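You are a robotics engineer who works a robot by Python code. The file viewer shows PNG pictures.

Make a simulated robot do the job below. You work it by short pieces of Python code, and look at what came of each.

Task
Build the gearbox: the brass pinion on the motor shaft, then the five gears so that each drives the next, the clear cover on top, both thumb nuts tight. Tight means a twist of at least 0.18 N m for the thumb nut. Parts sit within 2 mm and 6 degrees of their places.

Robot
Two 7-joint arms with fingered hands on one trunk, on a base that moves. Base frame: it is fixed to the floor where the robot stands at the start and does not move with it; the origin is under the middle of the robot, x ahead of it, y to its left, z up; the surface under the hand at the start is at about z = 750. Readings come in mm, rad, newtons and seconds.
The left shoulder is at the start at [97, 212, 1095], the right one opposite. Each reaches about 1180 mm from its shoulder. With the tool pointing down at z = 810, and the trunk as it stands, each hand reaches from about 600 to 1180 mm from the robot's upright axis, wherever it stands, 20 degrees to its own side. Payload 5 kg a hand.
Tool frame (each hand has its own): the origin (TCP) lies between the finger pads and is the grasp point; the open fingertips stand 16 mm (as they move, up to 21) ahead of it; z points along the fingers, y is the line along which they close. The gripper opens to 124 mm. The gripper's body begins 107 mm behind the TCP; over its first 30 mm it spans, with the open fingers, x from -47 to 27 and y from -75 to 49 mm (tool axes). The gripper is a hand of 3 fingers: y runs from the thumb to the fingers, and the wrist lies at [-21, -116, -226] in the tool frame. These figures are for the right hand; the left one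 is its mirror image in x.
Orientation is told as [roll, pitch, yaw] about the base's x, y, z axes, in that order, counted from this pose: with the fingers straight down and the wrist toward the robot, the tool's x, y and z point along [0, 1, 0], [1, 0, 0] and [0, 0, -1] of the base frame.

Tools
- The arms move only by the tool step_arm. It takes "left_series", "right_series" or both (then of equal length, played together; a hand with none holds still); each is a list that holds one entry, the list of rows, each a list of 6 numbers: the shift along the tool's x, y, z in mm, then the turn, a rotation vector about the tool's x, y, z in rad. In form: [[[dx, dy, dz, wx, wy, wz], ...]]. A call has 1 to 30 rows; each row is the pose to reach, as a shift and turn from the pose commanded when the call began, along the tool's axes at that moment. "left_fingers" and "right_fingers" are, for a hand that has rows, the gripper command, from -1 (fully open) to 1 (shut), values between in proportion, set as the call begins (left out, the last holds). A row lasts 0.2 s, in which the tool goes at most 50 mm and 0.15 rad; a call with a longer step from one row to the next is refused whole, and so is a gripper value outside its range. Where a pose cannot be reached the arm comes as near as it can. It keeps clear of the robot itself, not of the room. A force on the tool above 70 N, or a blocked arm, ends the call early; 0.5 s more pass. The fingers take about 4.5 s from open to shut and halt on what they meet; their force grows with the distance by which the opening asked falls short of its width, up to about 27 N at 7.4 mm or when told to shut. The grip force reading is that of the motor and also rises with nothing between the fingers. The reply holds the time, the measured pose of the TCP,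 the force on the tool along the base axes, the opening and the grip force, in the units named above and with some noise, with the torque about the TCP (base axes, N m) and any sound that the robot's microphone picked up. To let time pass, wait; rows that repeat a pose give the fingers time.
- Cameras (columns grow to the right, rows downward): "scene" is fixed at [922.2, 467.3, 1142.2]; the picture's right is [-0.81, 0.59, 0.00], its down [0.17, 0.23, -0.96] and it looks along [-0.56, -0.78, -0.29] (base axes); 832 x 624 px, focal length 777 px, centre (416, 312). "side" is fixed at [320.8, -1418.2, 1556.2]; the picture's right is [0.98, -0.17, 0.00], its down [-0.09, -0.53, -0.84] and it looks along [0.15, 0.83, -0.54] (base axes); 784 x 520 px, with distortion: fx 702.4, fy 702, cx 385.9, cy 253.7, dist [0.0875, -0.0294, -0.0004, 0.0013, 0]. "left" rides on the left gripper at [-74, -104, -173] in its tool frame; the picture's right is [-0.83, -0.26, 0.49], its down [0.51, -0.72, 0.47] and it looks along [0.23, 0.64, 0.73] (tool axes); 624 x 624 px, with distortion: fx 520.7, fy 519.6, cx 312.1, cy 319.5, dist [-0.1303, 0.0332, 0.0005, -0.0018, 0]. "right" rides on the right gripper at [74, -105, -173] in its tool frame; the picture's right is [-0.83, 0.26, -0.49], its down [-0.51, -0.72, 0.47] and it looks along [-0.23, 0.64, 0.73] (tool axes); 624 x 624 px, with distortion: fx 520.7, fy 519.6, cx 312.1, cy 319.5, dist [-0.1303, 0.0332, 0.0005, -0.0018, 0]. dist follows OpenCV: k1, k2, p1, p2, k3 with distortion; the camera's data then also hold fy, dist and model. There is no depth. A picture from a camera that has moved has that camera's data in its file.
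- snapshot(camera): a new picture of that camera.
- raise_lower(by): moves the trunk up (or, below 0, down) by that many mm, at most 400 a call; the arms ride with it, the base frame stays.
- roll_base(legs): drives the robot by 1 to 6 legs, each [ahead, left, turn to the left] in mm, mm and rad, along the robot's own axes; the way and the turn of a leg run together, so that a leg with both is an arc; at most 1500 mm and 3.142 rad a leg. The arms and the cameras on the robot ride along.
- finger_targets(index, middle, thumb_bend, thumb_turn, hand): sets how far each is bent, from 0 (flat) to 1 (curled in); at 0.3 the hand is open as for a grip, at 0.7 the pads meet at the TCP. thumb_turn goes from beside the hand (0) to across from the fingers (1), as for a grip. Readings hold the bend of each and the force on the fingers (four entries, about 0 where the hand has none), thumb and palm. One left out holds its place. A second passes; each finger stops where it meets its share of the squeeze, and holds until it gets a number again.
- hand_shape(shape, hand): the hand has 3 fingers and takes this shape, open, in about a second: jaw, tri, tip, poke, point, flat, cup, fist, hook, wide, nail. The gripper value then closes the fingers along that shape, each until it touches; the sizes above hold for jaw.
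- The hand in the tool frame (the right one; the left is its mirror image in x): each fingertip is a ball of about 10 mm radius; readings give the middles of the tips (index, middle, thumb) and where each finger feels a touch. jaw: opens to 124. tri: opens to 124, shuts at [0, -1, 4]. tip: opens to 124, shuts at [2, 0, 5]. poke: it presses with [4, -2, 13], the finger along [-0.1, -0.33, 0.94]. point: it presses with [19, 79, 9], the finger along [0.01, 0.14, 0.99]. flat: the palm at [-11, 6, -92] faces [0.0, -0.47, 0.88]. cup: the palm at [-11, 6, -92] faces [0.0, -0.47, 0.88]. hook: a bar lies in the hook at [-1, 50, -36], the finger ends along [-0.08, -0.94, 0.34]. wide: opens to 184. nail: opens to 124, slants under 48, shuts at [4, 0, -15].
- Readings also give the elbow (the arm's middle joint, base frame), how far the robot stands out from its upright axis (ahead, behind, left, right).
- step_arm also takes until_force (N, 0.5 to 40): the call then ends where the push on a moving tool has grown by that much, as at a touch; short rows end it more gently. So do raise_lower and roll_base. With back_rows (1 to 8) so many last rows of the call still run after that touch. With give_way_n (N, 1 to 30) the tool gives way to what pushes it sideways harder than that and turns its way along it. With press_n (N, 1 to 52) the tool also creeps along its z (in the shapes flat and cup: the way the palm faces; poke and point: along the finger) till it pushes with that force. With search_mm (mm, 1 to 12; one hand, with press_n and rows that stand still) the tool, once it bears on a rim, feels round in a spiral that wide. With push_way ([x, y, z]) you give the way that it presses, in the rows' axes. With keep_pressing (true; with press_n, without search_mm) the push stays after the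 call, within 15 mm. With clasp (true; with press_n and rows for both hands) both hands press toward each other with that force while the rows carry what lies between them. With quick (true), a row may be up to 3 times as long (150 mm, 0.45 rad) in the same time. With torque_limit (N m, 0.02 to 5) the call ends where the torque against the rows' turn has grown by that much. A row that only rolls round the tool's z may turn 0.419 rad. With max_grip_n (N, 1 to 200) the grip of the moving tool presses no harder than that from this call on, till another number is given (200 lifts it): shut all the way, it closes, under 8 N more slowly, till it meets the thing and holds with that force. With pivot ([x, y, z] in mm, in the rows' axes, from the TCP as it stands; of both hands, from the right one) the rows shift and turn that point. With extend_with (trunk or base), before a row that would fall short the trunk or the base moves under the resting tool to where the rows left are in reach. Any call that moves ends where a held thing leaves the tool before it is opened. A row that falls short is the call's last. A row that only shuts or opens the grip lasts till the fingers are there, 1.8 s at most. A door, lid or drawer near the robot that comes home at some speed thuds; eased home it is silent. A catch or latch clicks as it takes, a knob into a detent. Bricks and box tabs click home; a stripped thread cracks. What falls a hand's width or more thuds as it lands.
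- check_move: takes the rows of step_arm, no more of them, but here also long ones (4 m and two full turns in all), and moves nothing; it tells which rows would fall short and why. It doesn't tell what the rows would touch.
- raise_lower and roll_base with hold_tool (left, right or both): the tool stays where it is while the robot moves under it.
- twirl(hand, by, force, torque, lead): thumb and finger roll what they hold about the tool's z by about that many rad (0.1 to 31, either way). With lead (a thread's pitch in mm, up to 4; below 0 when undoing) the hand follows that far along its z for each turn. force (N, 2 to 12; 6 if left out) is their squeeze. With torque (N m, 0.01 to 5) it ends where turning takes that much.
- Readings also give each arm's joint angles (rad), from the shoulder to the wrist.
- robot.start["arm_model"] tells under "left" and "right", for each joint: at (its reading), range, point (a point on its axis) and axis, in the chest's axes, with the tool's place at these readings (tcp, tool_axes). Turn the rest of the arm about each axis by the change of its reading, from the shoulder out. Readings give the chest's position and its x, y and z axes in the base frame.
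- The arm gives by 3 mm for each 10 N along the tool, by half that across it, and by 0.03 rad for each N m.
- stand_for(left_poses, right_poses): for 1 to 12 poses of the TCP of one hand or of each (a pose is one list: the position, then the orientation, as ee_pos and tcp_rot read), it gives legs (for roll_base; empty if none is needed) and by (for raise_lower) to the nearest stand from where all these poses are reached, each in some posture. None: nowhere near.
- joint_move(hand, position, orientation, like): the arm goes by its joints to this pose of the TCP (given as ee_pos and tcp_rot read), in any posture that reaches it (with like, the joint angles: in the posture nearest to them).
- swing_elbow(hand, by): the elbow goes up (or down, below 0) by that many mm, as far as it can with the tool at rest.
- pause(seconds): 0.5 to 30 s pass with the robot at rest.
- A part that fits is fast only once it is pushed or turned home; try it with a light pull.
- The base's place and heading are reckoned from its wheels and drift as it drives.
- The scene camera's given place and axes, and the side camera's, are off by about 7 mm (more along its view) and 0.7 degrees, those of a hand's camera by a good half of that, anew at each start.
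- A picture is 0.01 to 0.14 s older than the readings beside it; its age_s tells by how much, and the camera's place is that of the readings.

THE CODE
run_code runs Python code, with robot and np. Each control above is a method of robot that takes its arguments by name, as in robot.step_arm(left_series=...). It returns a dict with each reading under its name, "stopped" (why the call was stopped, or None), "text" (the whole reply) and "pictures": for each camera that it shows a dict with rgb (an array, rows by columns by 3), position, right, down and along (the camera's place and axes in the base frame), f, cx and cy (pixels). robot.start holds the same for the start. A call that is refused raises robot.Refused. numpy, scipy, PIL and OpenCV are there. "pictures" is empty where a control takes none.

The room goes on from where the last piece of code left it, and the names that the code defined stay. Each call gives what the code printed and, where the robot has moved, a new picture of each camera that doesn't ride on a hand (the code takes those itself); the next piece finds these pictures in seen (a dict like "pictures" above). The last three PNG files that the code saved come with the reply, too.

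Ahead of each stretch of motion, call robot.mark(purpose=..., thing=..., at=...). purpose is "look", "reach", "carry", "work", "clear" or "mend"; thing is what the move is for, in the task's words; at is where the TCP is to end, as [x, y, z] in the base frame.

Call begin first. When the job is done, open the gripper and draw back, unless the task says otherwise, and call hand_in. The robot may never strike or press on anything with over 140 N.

Request:
begin()

```text
The code runs in /workdir/runs/start0.
time_s: 0.0
left_ee_pos: [712.3, -11.7, 1109.9]
left_tcp_rot: [0.001, 0.001, -0.001]
left_wrist_force: [-0.6, 0.3, 0.3]
left_torque: [0.0, 0.01, 0.01]
left_finger_gap: 123.8
left_gripper_force: 0.1
left_shape: jaw
left_bend: [0.3, 0.3, 0.3, 0.97]
left_finger forces: [0.1, 0.0, 0.1, 0.0, 0.0, 0.0]
left_fingertips: [[-9.2, 71.3, 4.1], [15.9, 72.0, 5.0], [-0.5, -72.0, 2.5]]
left_joint angles: [2.126, 0.403, -0.942, 1.911, 1.002, -2.011, 1.168]
left_elbow: [546.2, 375.0, 1087.5]
right_ee_pos: [501.8, -555.3, 1095.6]
right_tcp_rot: [0.002, 0.0, 0.002]
right_wrist_force: [0.8, -0.2, -0.3]
right_torque: [0.0, 0.03, 0.01]
right_finger_gap: 123.6
right_gripper_force: 0.1
right_shape: jaw
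right_bend: [0.3, 0.3, 0.3, 0.97]
right_finger forces: [0.0, 0.1, 0.0, 0.0, 0.0, 0.0]
right_fingertips: [[8.3, 71.2, 3.8], [-15.2, 71.7, 4.5], [0.0, -72.1, 2.1]]
right_joint angles: [0.522, 1.295, 0.915, 2.11, 1.471, -1.798, 0.323]
right_elbow: [108.0, -681.3, 993.2]
trunk travel left (down, up): [-284.0, 279.0]
robot x, y, heading: [3.2, -2.1, 0.002]
stands out: [809.0, 296.0, 461.0, 760.0]
chest position: [81.3, 0.3, 1106.4]
chest axes: [[0.812, 0.0, -0.5836], [0.0, 1.0, 0.0], [0.5836, 0.0, 0.812]]
at 0 s; pictures: scene, side
```

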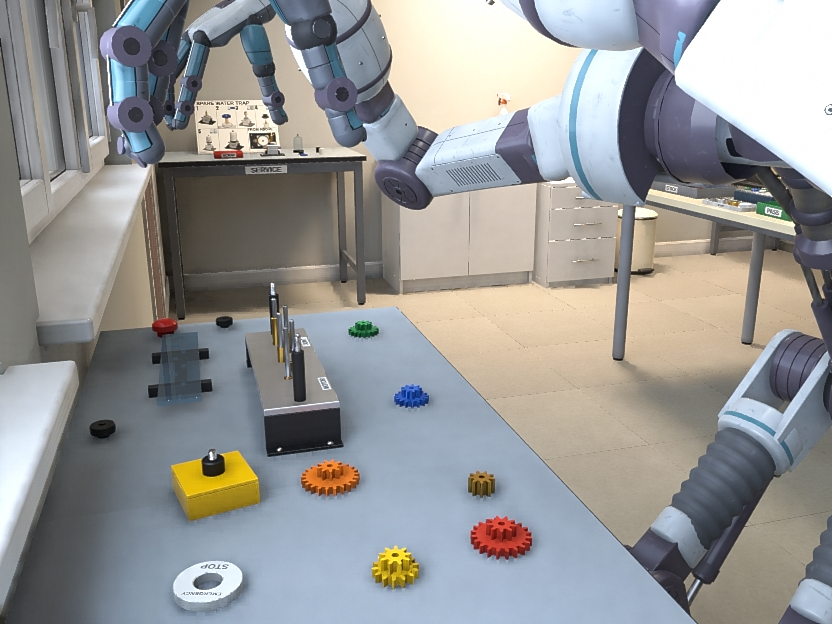

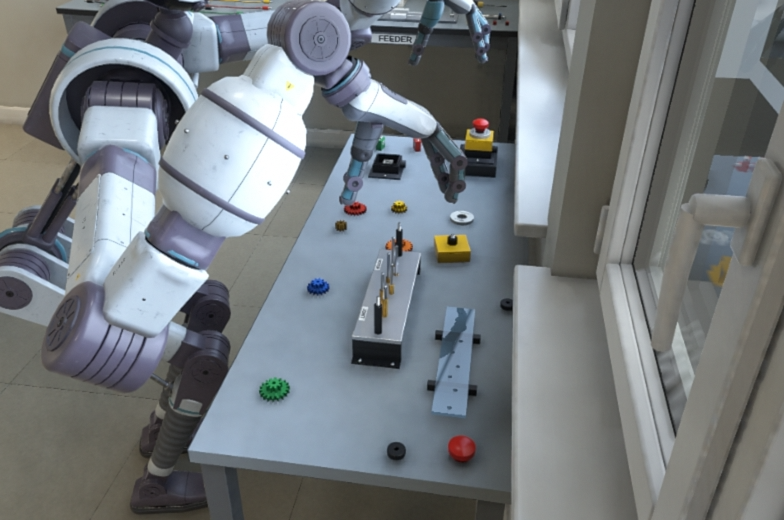

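```python
from PIL import Image
import cv2, json
print(robot.start.keys())
print(robot.start['arm_model'])
P={}
for c in ['scene','side','left','right']:
    r=robot.snapshot(camera=c)
    P[c]=r['pictures'][c]
    print(c,{k:v for k,v in P[c].items() if k!='rgb'})
    Image.fromarray(P[c]['rgb']).save(f'{c}0.png')
import os; print(os.getcwd(), os.listdir('.'))
```

```text
dict_keys(['stopped', 'text', 'time_s', 'left_ee_pos', 'left_tcp_rot', 'left_wrist_force', 'left_torque', 'left_finger_gap', 'left_gripper_force', 'left_shape', 'left_bend', 'left_finger forces', 'left_fingertips', 'left_joint angles', 'left_elbow', 'right_ee_pos', 'right_tcp_rot', 'right_wrist_force', 'right_torque', 'right_finger_gap', 'right_gripper_force', 'right_shape', 'right_bend', 'right_finger forces', 'right_fingertips', 'right_joint angles', 'right_elbow', 'trunk travel left (down, up)', 'robot x, y, heading', 'stands out', 'chest position', 'chest axes', 'pictures', 'arm_model'])
{'left': {'at': [2.12651, 0.403, -0.94195, 1.91131, 1.00182, -2.0101, 1.16693], 'range': [[-1.15192, 2.96706], [-0.40143, 2.56563], [-2.56563, 2.56563], [0.03491, 2.51327], [-2.86234, 2.86234], [-2.00713, 2.00713], [-3.00197, 3.00197]], 'point': [[20.0, 127.9, 0.0], [20.0, 211.7, 0.0], [132.1, 268.0, 69.6], [392.4, 372.7, 256.1], [376.0, 259.4, 346.4], [286.1, 9.5, 486.6], [338.6, 9.5, 470.2]], 'axis': [[0.0, -1.0, 0.0], [-0.5275, 0.0, 0.8496], [-0.7815, -0.3922, -0.4852], [0.6226, -0.5411, -0.5653], [0.2995, 0.8322, -0.4667], [-0.2736, -0.3937, -0.8776], [-0.9546, -0.0004, 0.2978]], 'slides': [False, False, False, False, False, False, False], 'tcp': [511.7, -11.7, 370.9], 'tool_axes': [[-0.0006, 1.0, -0.0005], [0.8124, 0.0008, 0.5831], [0.5831, -0.0001, -0.8124]]}, 'right': {'at': [0.52133, 1.29556, 0.91403, 2.1094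, 1.47114, -1.79856, 0.32289], 'range': [[-1.15192, 2.96706], [-0.40143, 2.56563], [-2.56563, 2.56563], [0.03491, 2.51327], [-2.86234, 2.86234], [-2.00713, 2.00713], [-3.00197, 3.00197]], 'point': [[20.0, -128.0, 0.0], [20.0, -211.7, 0.0], [39.4, -349.9, -33.8], [90.1, -679.9, -78.1], [105.4, -669.8, 66.5], [123.2, -577.1, 351.6], [175.7, -577.1, 335.2]], 'axis': [[0.0, -1.0, 0.0], [-0.8672, 0.0, -0.498], [0.1353, -0.9624, -0.2357], [-0.9794, -0.1659, 0.1152], [0.0593, 0.3089, 0.9492], [0.0946, -0.9484, 0.3027], [0.9547, 0.0003, -0.2975]], 'slides': [False, False, False, False, False, False, False], 'tcp': [348.8, -555.7, 236.0], 'tool_axes': [[-0.0002, 1.0, 0.0003], [0.8122, 0.0, 0.5834], [0.5834, 0.0003, -0.8122]]}}
scene {'position': array([ 922.2,  467.3, 1142.2]), 'right': array([-0.8101,  0.5862,  0.    ]), 'down': array([ 0.1686,  0.233 , -0.9577]), 'along': array([-0.5615, -0.7759, -0.2876]), 'f': 777.0, 'cx': 416.0, 'cy': 312.0, 'age_s': 0.022}
side {'position': array([  320.8, -1418.2,  1556.2]), 'right': array([ 0.9847, -0.1743,  0.    ]), 'down': array([-0.0936, -0.5291, -0.8434]), 'along': array([ 0.147 ,  0.8305, -0.5373]), 'f': 702.4, 'cx': 385.9, 'cy': 253.7, 'fy': 702.0, 'dist': array([ 0.0875, -0.0294, -0.0004,  0.0013,  0.    ]), 'model': 'radial', 'age_s': 0.036}
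left {'position': array([ 608.2,  -85.3, 1282.2]), 'right': array([-0.2631, -0.8306, -0.4909]), 'down': array([-0.7215,  0.5073, -0.4715]), 'along': array([ 0.6405,  0.2301, -0.7326]), 'f': 520.7, 'cx': 312.1, 'cy': 319.5, 'fy': 519.6, 'dist': array([-0.1303,  0.0332,  0.0005, -0.0018,  0.    ]), 'model': 'radial', 'age_s': 0.05}
right {'position': array([ 396.6, -482.4, 1268.6]), 'right': array([ 0.262 , -0.8309,  0.4909]), 'down': array([-0.721 , -0.5067, -0.4727]), 'along': array([ 0.6415, -0.2301, -0.7318]), 'f': 520.7, 'cx': 312.1, 'cy': 319.5, 'fy': 519.6, 'dist': array([-0.1303,  0.0332,  0.0005, -0.0018,  0.    ]), 'model': 'radial', 'age_s': 0.04}
/workdir/runs/start0 ['now.json', '.link', 'left0.png', '.new', '.mark', 'side0.png', '.shown', 'right0.png', 'scene0.png', 'printed.txt', 'pics']
at 0 s; pictures: side0.png, left0.png, right0.png
```

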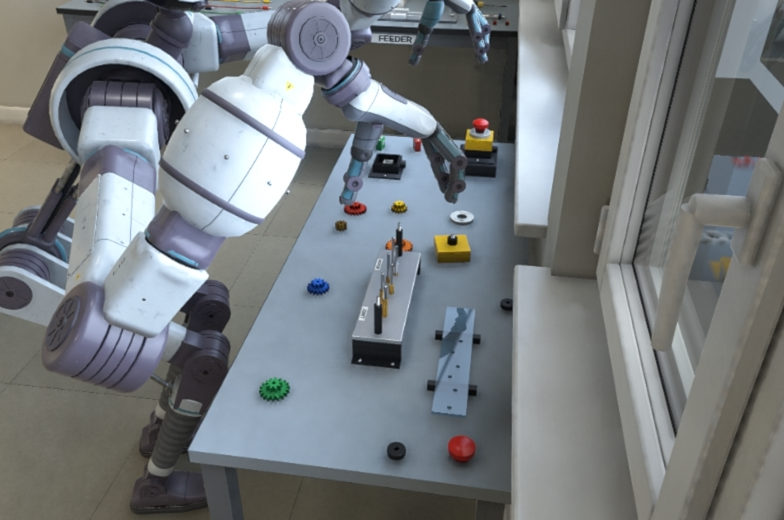

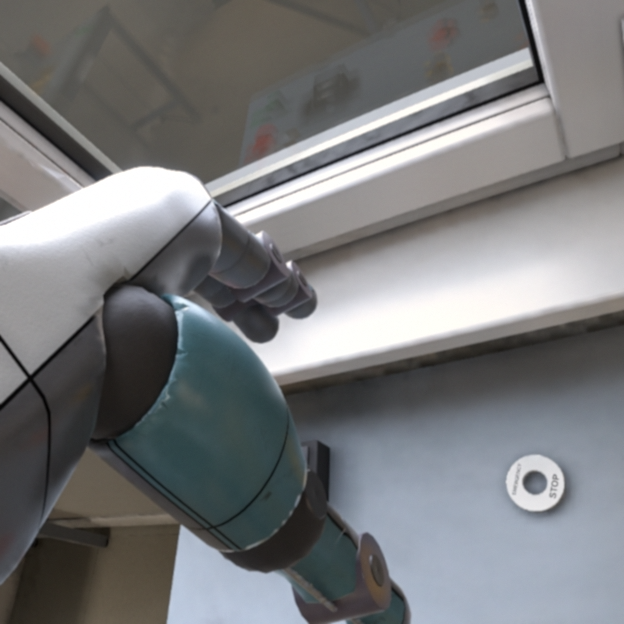

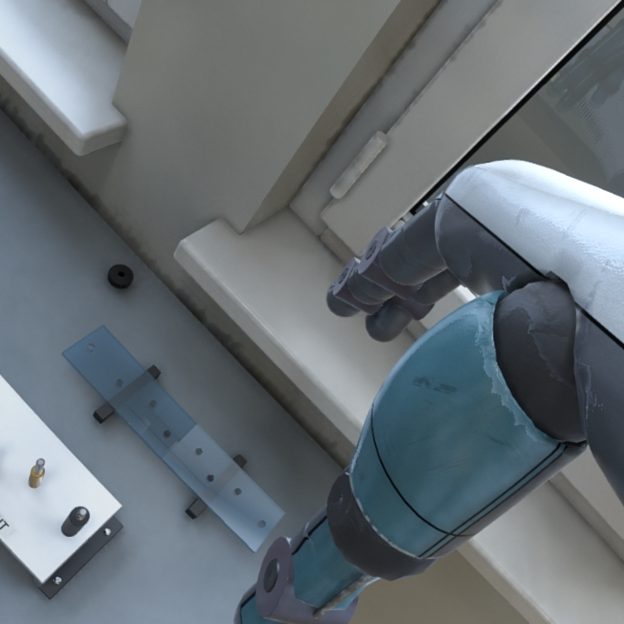

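```python
def K(p): return np.array([[p['f'],0,p['cx']],[0,p.get('fy',p['f']),p['cy']],[0,0,1.]])
def D(p): return np.array(p.get('dist',np.zeros(5)),float)
def Rc(p): return np.array([p['right'],p['down'],p['along']],float)
def ray(p,uv):
    n=cv2.undistortPointsIter(np.array([[uv]],float),K(p),D(p),None,None,(cv2.TERM_CRITERIA_COUNT|cv2.TERM_CRITERIA_EPS,50,1e-9))[0,0]
    d=Rc(p).T@np.array([n[0],n[1],1.]); return np.array(p['position'],float),d/np.linalg.norm(d)
def onz(p,uv,z):
    o,d=ray(p,uv); return o+d*(z-o[2])/d[2]
def proj(p,X):
    X=np.atleast_2d(np.array(X,float)); c=(X-p['position'])@Rc(p).T
    return cv2.projectPoints(c,np.zeros(3),np.zeros(3),K(p),D(p))[0][:,0].squeeze()
def tri(*obs):
    A=np.zeros((3,3));b=np.zeros(3);rs=[]
    for p,uv in obs:
        o,d=ray(p,uv);M=np.eye(3)-np.outer(d,d);A+=M;b+=M@o;rs.append((o,M))
    X=np.linalg.solve(A,b); return X,[round(float(np.linalg.norm(M@(X-o))),1) for o,M in rs]
def crop(p,box,s,name,grid=20):
    im=p['rgb'] if isinstance(p,dict) else p
    x0,y0,x1,y1=box
    c=cv2.resize(np.ascontiguousarray(im[y0:y1,x0:x1]),None,fx=s,fy=s,interpolation=cv2.INTER_CUBIC)
    if grid:
        for x in range((x0//grid+1)*grid,x1,grid):
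            X=int((x-x0+.5)*s); cv2.line(c,(X,0),(X,8),(255,255,0),1); cv2.putText(c,str(x),(X-12,20),0,0.4,(255,255,0),1)
        for y in range((y0//grid+1)*grid,y1,grid):
            Y=int((y-y0+.5)*s); cv2.line(c,(0,Y),(8,Y),(255,255,0),1); cv2.putText(c,str(y),(10,Y+4),0,0.4,(255,255,0),1)
    Image.fromarray(c).save(name); return c
def avg(cam,n=8):
    ps=[robot.snapshot(camera=cam)['pictures'][cam] for i in range(n)]
    p=dict(ps[-1]); p['rgb']=np.mean([q['rgb'].astype(float) for q in ps],0).round().astype(np.uint8); return p
np.set_printoptions(precision=3,suppress=True)
for c in ['scene','side','right','left']: P[c]=avg(c)
crop(P['scene'],(130,270,400,470),4,'a.png')
crop(P['scene'],(280,370,560,610),4,'b.png')
crop(P['side'],(240,180,530,480),4,'c.png')
```

```text
at 0 s; pictures: a.png, b.png, c.png
```

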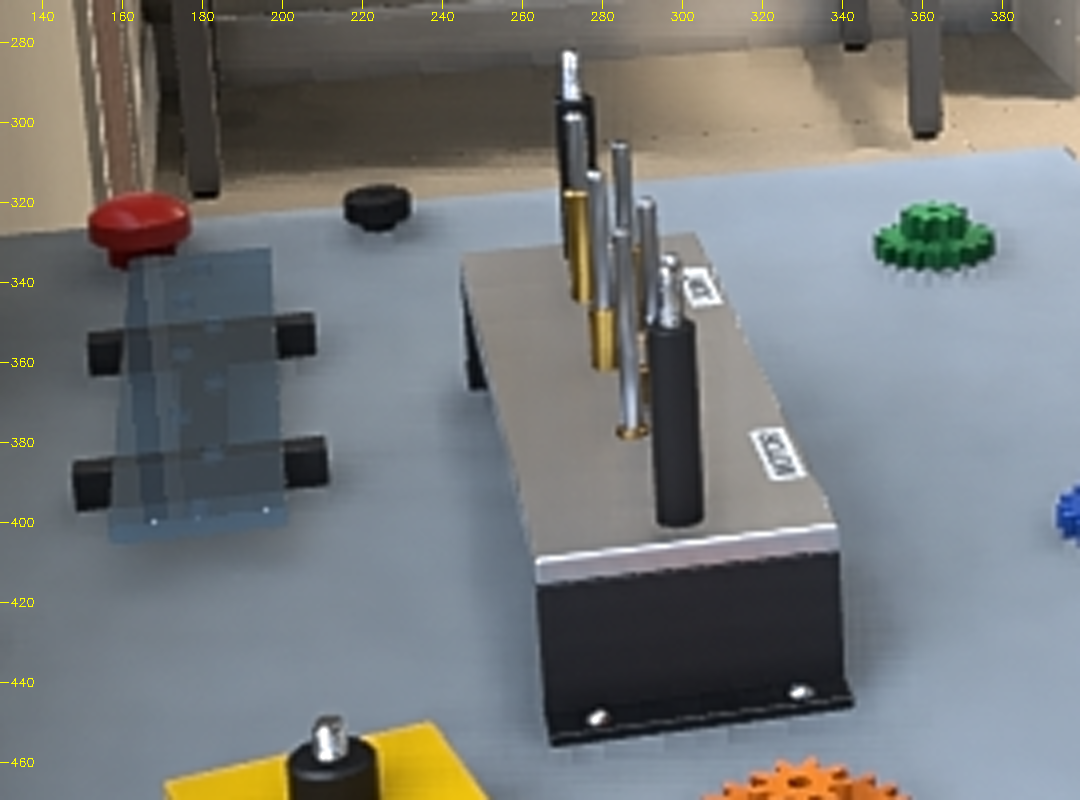

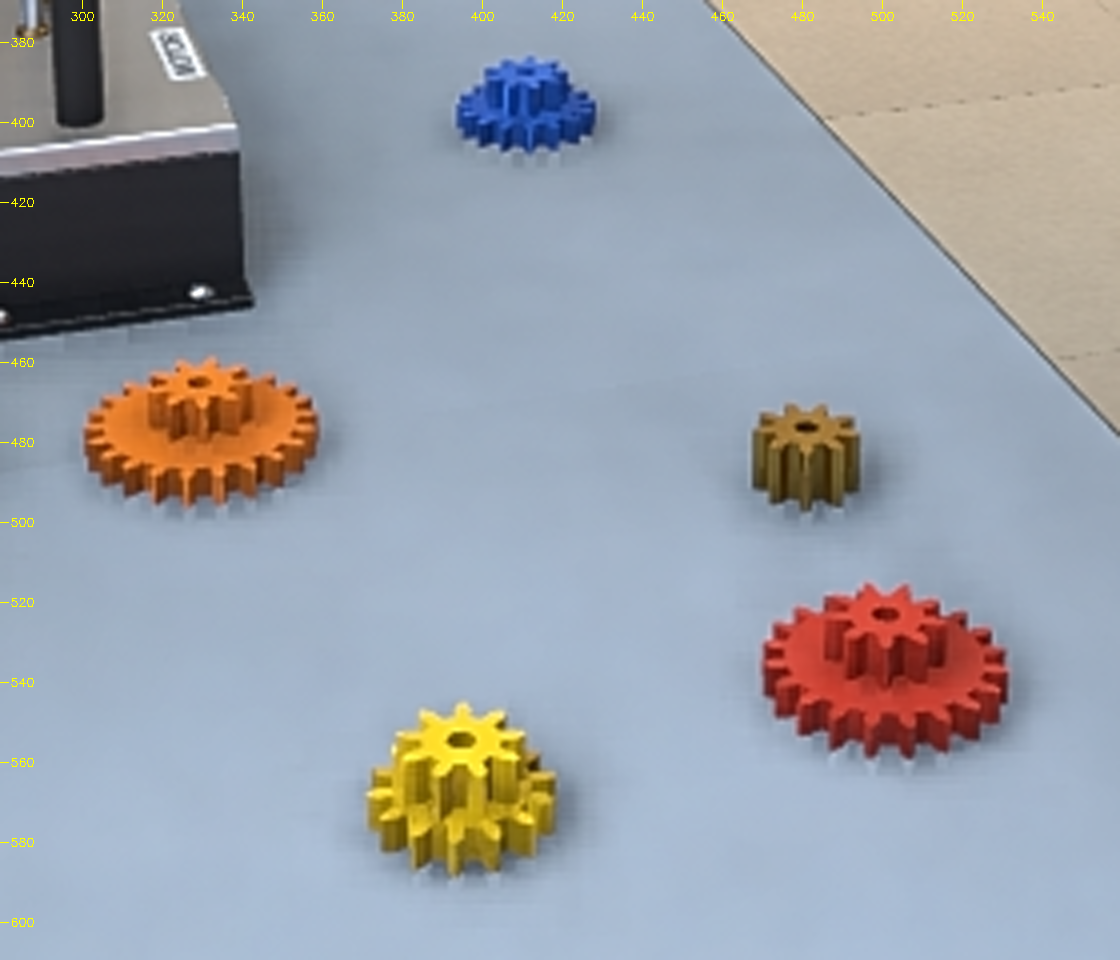

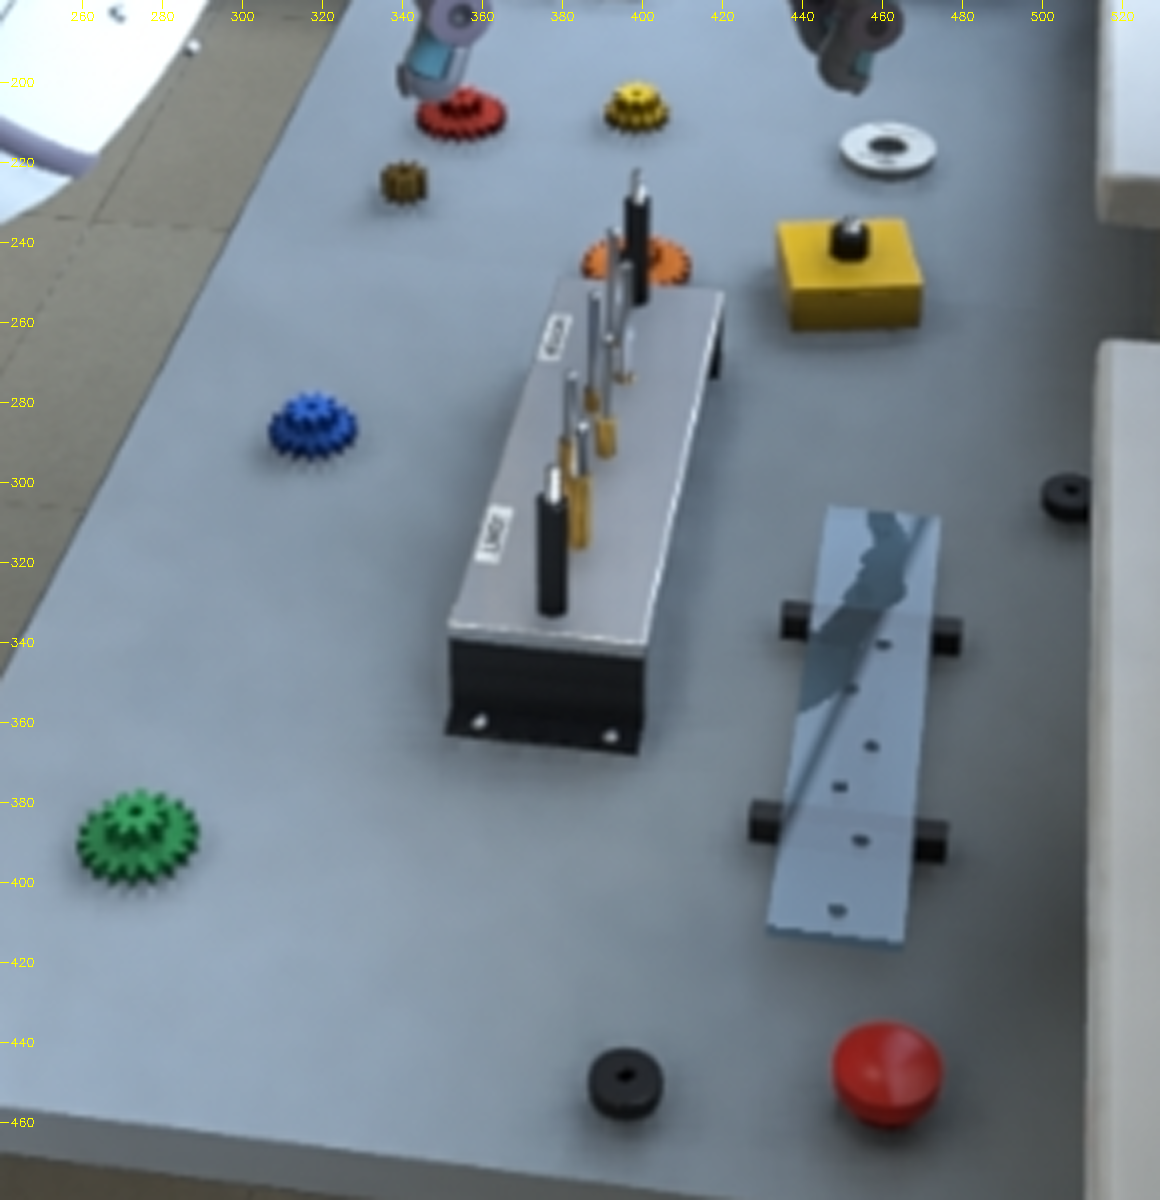

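```python
crop(P['scene'],(235,275,350,420),8,'a.png',10)
crop(P['side'],(340,215,430,375),8,'b.png',10)
crop(P['right'],(0,250,300,610),3,'c.png')
```

```text
at 0 s; pictures: a.png, b.png, c.png
```

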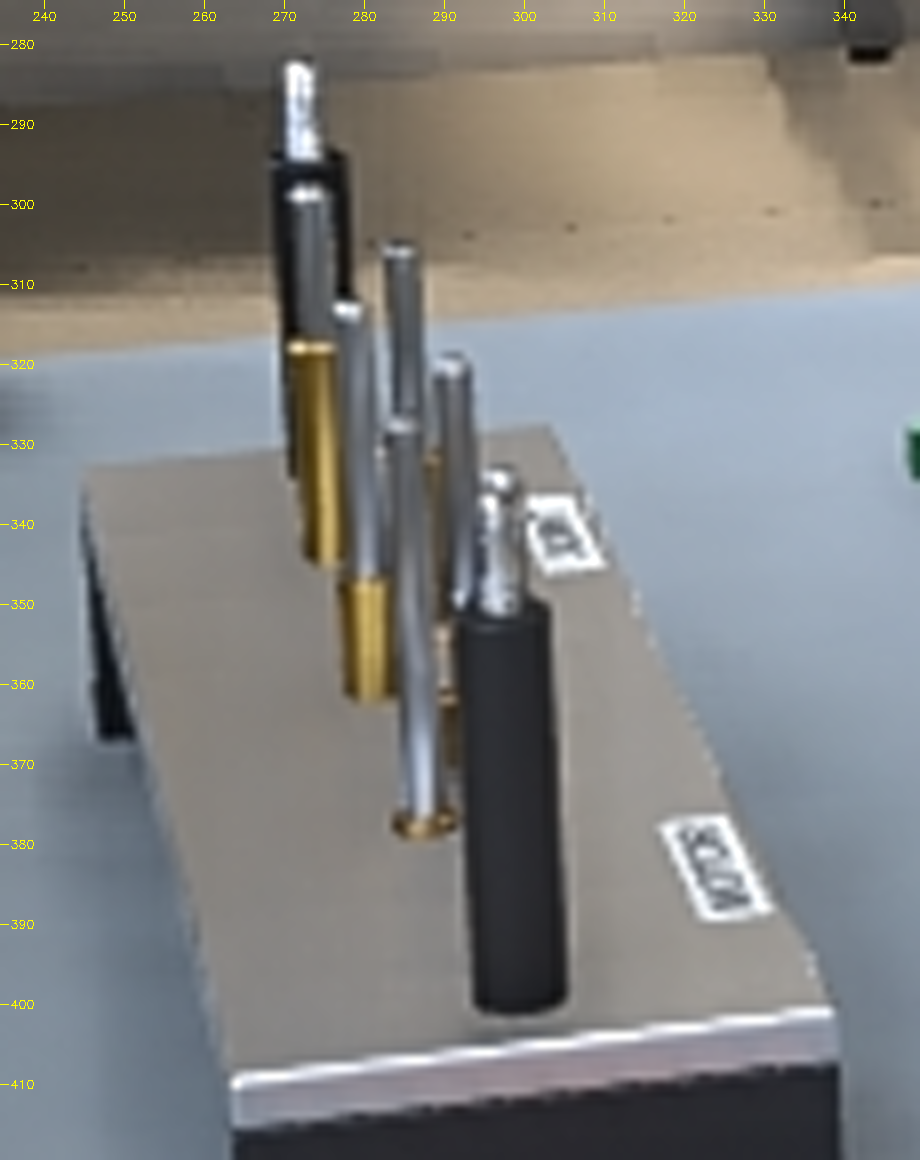

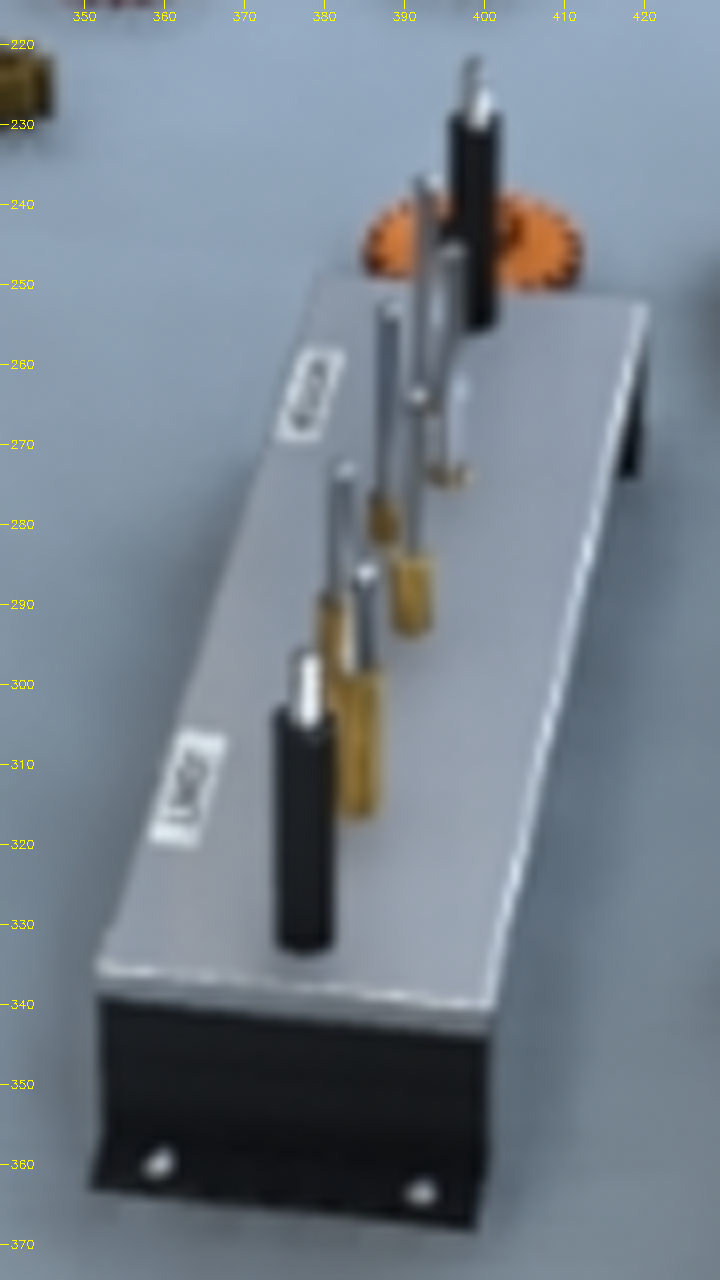

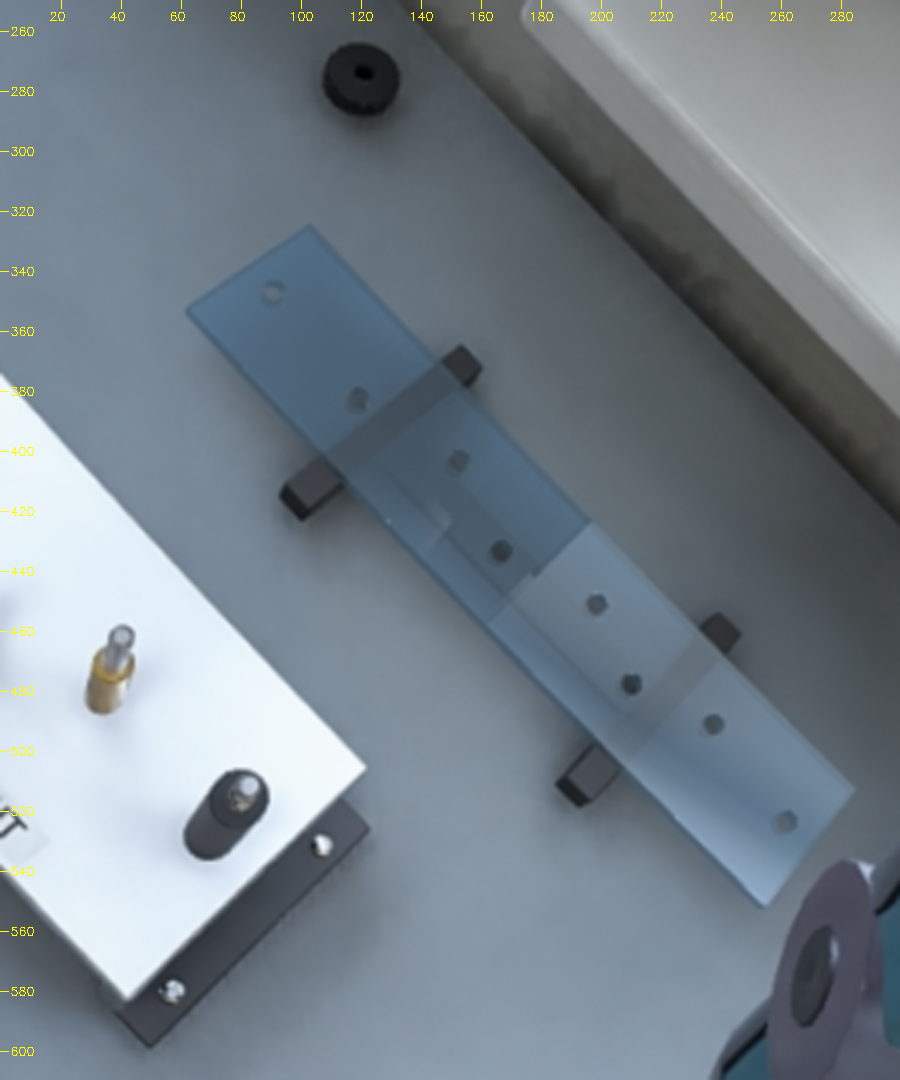

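```python
from scipy.optimize import least_squares
from scipy.spatial.transform import Rotation as Rot
def cp(box,s,X,Y): return (box[0]+X/s-.5, box[1]+Y/s-.5)
S8=lambda X,Y:('scene',cp((235,275),8,X,Y)); D8=lambda X,Y:('side',cp((340,215),8,X,Y)); R3=lambda X,Y:('right',cp((0,250),3,X,Y))
SA=lambda X,Y:('scene',cp((130,270),4,X,Y)); SB=lambda X,Y:('scene',cp((280,370),4,X,Y)); D4=lambda X,Y:('side',cp((240,180),4,X,Y))
OB={
'postB':[S8(299,65),D8(307,655),R3(248,785)],
's5':[S8(306,191),D8(366,572),R3(122,636)],
's4':[S8(398,248),D8(345,468)],
's3':[S8(348,309),D8(418,395)],
's2':[S8(451,364),D8(390,310)],
's1':[S8(401,424),D8(452,250)],
's0':[S8(499,477),D8(427,180)],
'postA':[S8(496,500),D8(474,62)],
'c_far_B':[S8(84,467),D8(492,1004),R3(367,767)],
'c_near_B':[S8(551,427),D8(98,965),R3(127,1000)],
'c_far_A':[S8(231,1078),D8(648,302)],
'c_near_A':[S8(832,1010),D8(320,272)],
'scr1':[D8(421,1192),R3(322,845)],
'scr2':[D8(160,1163),R3(173,991)],
'cov_nA':[SA(287,523),D4(828,506),R3(187,311)],
'cov_fA':[SA(108,540),D4(941,517),R3(309,226)],
'cov_fB':[SA(130,258),D4(904,941),R3(855,789)],
'cov_nB':[SA(271,247),D4(767,927),R3(765,906)],
'h7':[D4(837,911),R3(786,821)],'h6':[D4(860,840),R3(713,724)],'h5':[D4(840,787),R3(631,684)],'h4':[D4(871,746),R3(596,603)],'h3':[D4(851,689),R3(501,551)],'h2':[D4(883,644),R3(458,461)],
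'nut1':[D4(1070,490),R3(365,72),('scene',(102,424))],
'nut2':[D4(626,1075),SA(377,194)],
'green':[SA(934,208),D4(135,811)],
'blue':[SB(526,71),D4(311,403)],
'brass':[SB(806,427),D4(404,172)],
'red':[SB(885,614),D4(461,97)],
'yellow':[SB(460,739),D4(637,93)],
}
def adj(p,v):
    q=dict(p); R=Rot.from_rotvec(v[3:]).as_matrix()
    q['position']=p['position']+v[:3]
    for k in ['right','down','along']: q[k]=R@p[k]
    return q
cams=['scene','side','right']; names=list(OB)
X0=np.array([tri(*[(P[c],uv) for c,uv in OB[n]])[0] for n in names])
def res(x):
    Q={c:adj(P[c],x[6*i:6*i+6]) for i,c in enumerate(cams)}
    X=x[18:].reshape(-1,3); r=[]
    for n,p in zip(names,X):
        for c,uv in OB[n]: r+=list((proj(Q[c],p)-uv)/0.4)
    for i,c in enumerate(cams):
        k=0.55 if c=='right' else 1
        r+=list(x[6*i:6*i+3]/(4.5*k))+list(x[6*i+3:6*i+6]/(0.007*k))
    return np.array(r)
s=least_squares(res,np.r_[np.zeros(18),X0.ravel()],loss='soft_l1',x_scale='jac')
print(s.x[:18].reshape(3,6), s.cost)
Q={c:adj(P[c],s.x[6*i:6*i+6]) for i,c in enumerate(cams)}
W=dict(zip(names,s.x[18:].reshape(-1,3)))
for n,x0 in zip(names,X0): print(n,W[n].round(1),x0.round(1),[ (proj(Q[c],W[n])-uv).round(1) for c,uv in OB[n]])
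ks=['postA','s0','s1','s2','s3','s4','s5','postB']
print([np.linalg.norm((W[a]-W[b])[:2]).round(1) for a,b in zip(ks,ks[1:])])
zc=np.mean([W['h%d'%i][2] for i in range(2,8)])
H=np.array([onz(Q['right'],R3(*u)[1],zc) for u in [(273,292),(358,399),(458,461),(501,551),(596,603),(631,684),(713,724),(786,821)]])
print(H,np.linalg.norm(np.diff(H,axis=0),axis=1))
```

```text
[[-0.451 -0.425  2.566 -0.003 -0.008  0.004]
 [-1.449 -0.294  1.983 -0.005 -0.003 -0.006]
 [ 0.567  0.218 -1.407  0.002  0.008  0.001]] 15.480419657101931
postB [ 478.1 -496.3  873.3] [ 475.1 -494.3  874.5] [array([0.2, 0.1]), array([-0. , -0.1]), array([ 0.1, -0. ])]
s5 [ 498.  -453.8  863.3] [ 495.  -452.   864.3] [array([0.1, 0.3]), array([-0.2, -0.7]), array([0.2, 0. ])]
s4 [ 500.3 -415.8  863.1] [ 495.1 -409.4  863.1] [array([-0.1,  0. ]), array([-0.1, -0. ])]
s3 [ 521.7 -390.1  863. ] [ 516.5 -383.5  863. ] [array([-0.,  0.]), array([-0.1, -0. ])]
s2 [ 521.9 -354.4  863. ] [ 516.7 -347.9  863.2] [array([-0.,  0.]), array([-0.1, -0. ])]
s1 [ 541.3 -332.   863.1] [ 535.9 -325.2  863.3] [array([ 0.1, -0. ]), array([0.2, 0.1])]
s0 [ 541.4 -300.5  863.3] [ 536.  -294.   863.7] [array([ 0.1, -0. ]), array([0.2, 0.1])]
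postA [ 559.9 -264.6  873.3] [ 554.4 -258.   873.7] [array([ 0.1, -0. ]), array([0.2, 0.1])]
c_far_B [ 511.6 -525.5  799.2] [ 508.6 -523.   800.7] [array([-0.4, -0.1]), array([-0.3,  0.1]), array([-0.1, -0. ])]
c_near_B [ 432.9 -497.8  798.5] [ 429.9 -495.3  799.7] [array([ 0. , -0.1]), array([0. , 0.2]), array([-0. , -0.1])]
c_far_A [ 604.7 -264.5  799.4] [ 599.2 -257.1  799.7] [array([-0.1,  0. ]), array([-0.2, -0. ])]
c_near_A [ 526.7 -236.2  799.1] [ 520.7 -230.1  799.9] [array([ 0.1, -0. ]), array([0.1, 0. ])]
scr1 [ 496.6 -528.5  752.4] [ 493.9 -529.1  760.3] [array([-0.2,  0. ]), array([ 0. , -0.1])]
scr2 [ 443.3 -509.5  752.4] [ 441.2 -510.2  759.5] [array([-0.2,  0. ]), array([ 0. , -0.1])]
cov_nA [ 623.3 -407.8  765.6] [ 620.1 -404.4  768.2] [array([-0.1, -0.2]), array([0.1, 1.3]), array([-0.3, -0.1])]
cov_fA [ 672.6 -424.8  766.7] [ 669.2 -421.7  769.1] [array([ 0.1, -0.1]), array([0.1, 0.7]), array([-0.1, -0.2])]
cov_fB [ 581.1 -680.6  769.8] [ 577.8 -677.7  771.6] [array([0. , 0.1]), array([-0.3, -0. ]), array([ 0.2, -0.1])]
cov_nB [ 532.1 -663.4  769. ] [ 528.9 -660.7  770.6] [array([-0.2,  0.2]), array([ 0. , -0.2]), array([0. , 0.2])]
h7 [ 560.6 -660.5  769.2] [ 557.5 -659.9  776.7] [array([ 0.1, -0. ]), array([-0.,  0.])]
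h6 [ 579.6 -624.7  769.5] [ 576.  -624.4  777.4] [array([ 0.1, -0. ]), array([-0. ,  0.1])]
h5 [ 579.5 -593.5  769.2] [ 575.9 -593.5  777.5] [array([-0.,  0.]), array([ 0., -0.])]
h4 [ 599.  -571.6  769.2] [ 594.8 -571.9  777.9] [array([ 0.2, -0.1]), array([-0.1,  0.1])]
h3 [ 599.9 -535.4  769.1] [ 595.5 -536.2  778.3] [array([ 0.1, -0. ]), array([-0. ,  0.1])]
h2 [ 621.2 -508.9  769. ] [ 616.3 -510.2  778.8] [array([-0.,  0.]), array([ 0., -0.])]
nut1 [ 740.7 -409.3  765.5] [ 736.9 -406.8  767.2] [array([ 0.3, -0.7]), array([-0.1,  0.3]), array([-0.,  0.])]
nut2 [ 465.4 -721.3  763.8] [ 459.9 -714.7  762.8] [array([-0.1, -0. ]), array([-0.1,  0. ])]
green [ 296.6 -555.1  767.5] [ 290.4 -550.   768. ] [array([ 0.1, -0.1]), array([0.1, 0.1])]
blue [ 395.3 -281.9  767.9] [ 388.4 -276.8  769.2] [array([ 0.2, -0.1]), array([0.4, 0.2])]
brass [468.6 -58.8 764.3] [461.6 -54.1 765.9] [array([-0.,  0.]), array([-0.1, -0.1])]
red [511.7  18.9 766.5] [504.9  23.5 768.1] [array([-0.1,  0.1]), array([-0.3, -0.2])]
yellow [614.4   3.2 767.5] [607.9   9.2 769.1] [array([-0.,  0.]), array([-0., -0.])]
[np.float64(40.3), np.float64(31.4), np.float64(29.6), np.float64(35.7), np.float64(33.4), np.float64(38.0), np.float64(46.9)]
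[[ 642.682 -427.821  769.199]
 [ 623.563 -470.192  769.199]
 [ 621.033 -508.913  769.199]
 [ 599.974 -535.381  769.199]
 [ 599.112 -571.578  769.199]
 [ 579.518 -593.466  769.199]
 [ 579.74  -624.754  769.199]
 [ 560.673 -660.584  769.199]] [46.485 38.804 33.823 36.208 29.377 31.288 40.588]
at 0 s; pictures: none, as the robot has not moved
```

```python
a=crop(P['scene'],(365,535,425,595),10,'t.png',10); b=crop(P['scene'],(465,505,535,565),10,'t.png',10)
c=crop(P['scene'],(450,455,510,515),10,'t.png',10); d=crop(P['scene'],(295,450,365,510),10,'t.png',10)
Image.fromarray(np.vstack([np.hstack([a,b]),np.hstack([c,d])])).save('a.png')
g=lambda im:(255*(im/255.)**0.55).astype(np.uint8)
a=crop(g(P['scene']['rgb']),(80,410,125,450),12,'t.png',10); b=crop(g(P['scene']['rgb']),(200,300,245,340),12,'t.png',10)
c=crop(P['scene'],(390,375,435,415),12,'t.png',10); d=crop(P['scene'],(340,310,385,350),12,'t.png',10)
Image.fromarray(np.vstack([np.hstack([a,b]),np.hstack([c,d])])).save('b.png')
crop(P['scene'],(80,0,400,180),4,'c.png')
# table and sill
for n,c,uv in [('tbl corner','scene',(397,306.5)),('tbl edge','scene',(690,617)),('tbl corner','side',(189,449)),('tbl far','side',(353,134)),('tbl back','scene',(100,331)),('tbl back','right',(0,112)),('tbl back','right',(340,463))]:
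    print(n,onz(Q[c],uv,750))
print('sill1 corner',tri((Q['right'],(176,252)),(Q['side'],(514,266)),(Q['scene'],(93,319))))
print('sill2 corner',tri((Q['right'],(80,140)),(Q['side'],(514,224)),(Q['scene'],(77,361))))
W['orange']=onz(Q['scene'],SB(200,382)[1],767.5);print(W['orange'])
print('red button',tri((Q['side'],(461,444)),(Q['scene'],(164,322))))
print('ybox stud',tri((Q['side'],(452,235)),(Q['scene'],(212,449))))
```

```text
tbl corner [ 171.578 -641.59   750.   ]
tbl edge [464.671 182.014 750.   ]
tbl corner [ 168.327 -654.753  750.   ]
tbl far [571.64  462.703 750.   ]
tbl back [ 639.407 -819.26   750.   ]
tbl back [ 868.425 -165.867  750.   ]
tbl back [ 672.496 -736.906  750.   ]
sill1 corner (array([ 723.898, -454.618,  875.951]), [4.6, 2.5, 2.2])
sill2 corner (array([ 774.583, -316.234,  877.916]), [0.6, 0.9, 0.4])
[ 580.884 -163.727  767.5  ]
red button (array([ 558.936, -736.316,  771.055]), [0.3, 0.3])
ybox stud (array([ 684.834, -209.258,  798.331]), [0.0, 0.0])
at 0 s; pictures: t.png, b.png, c.png
```

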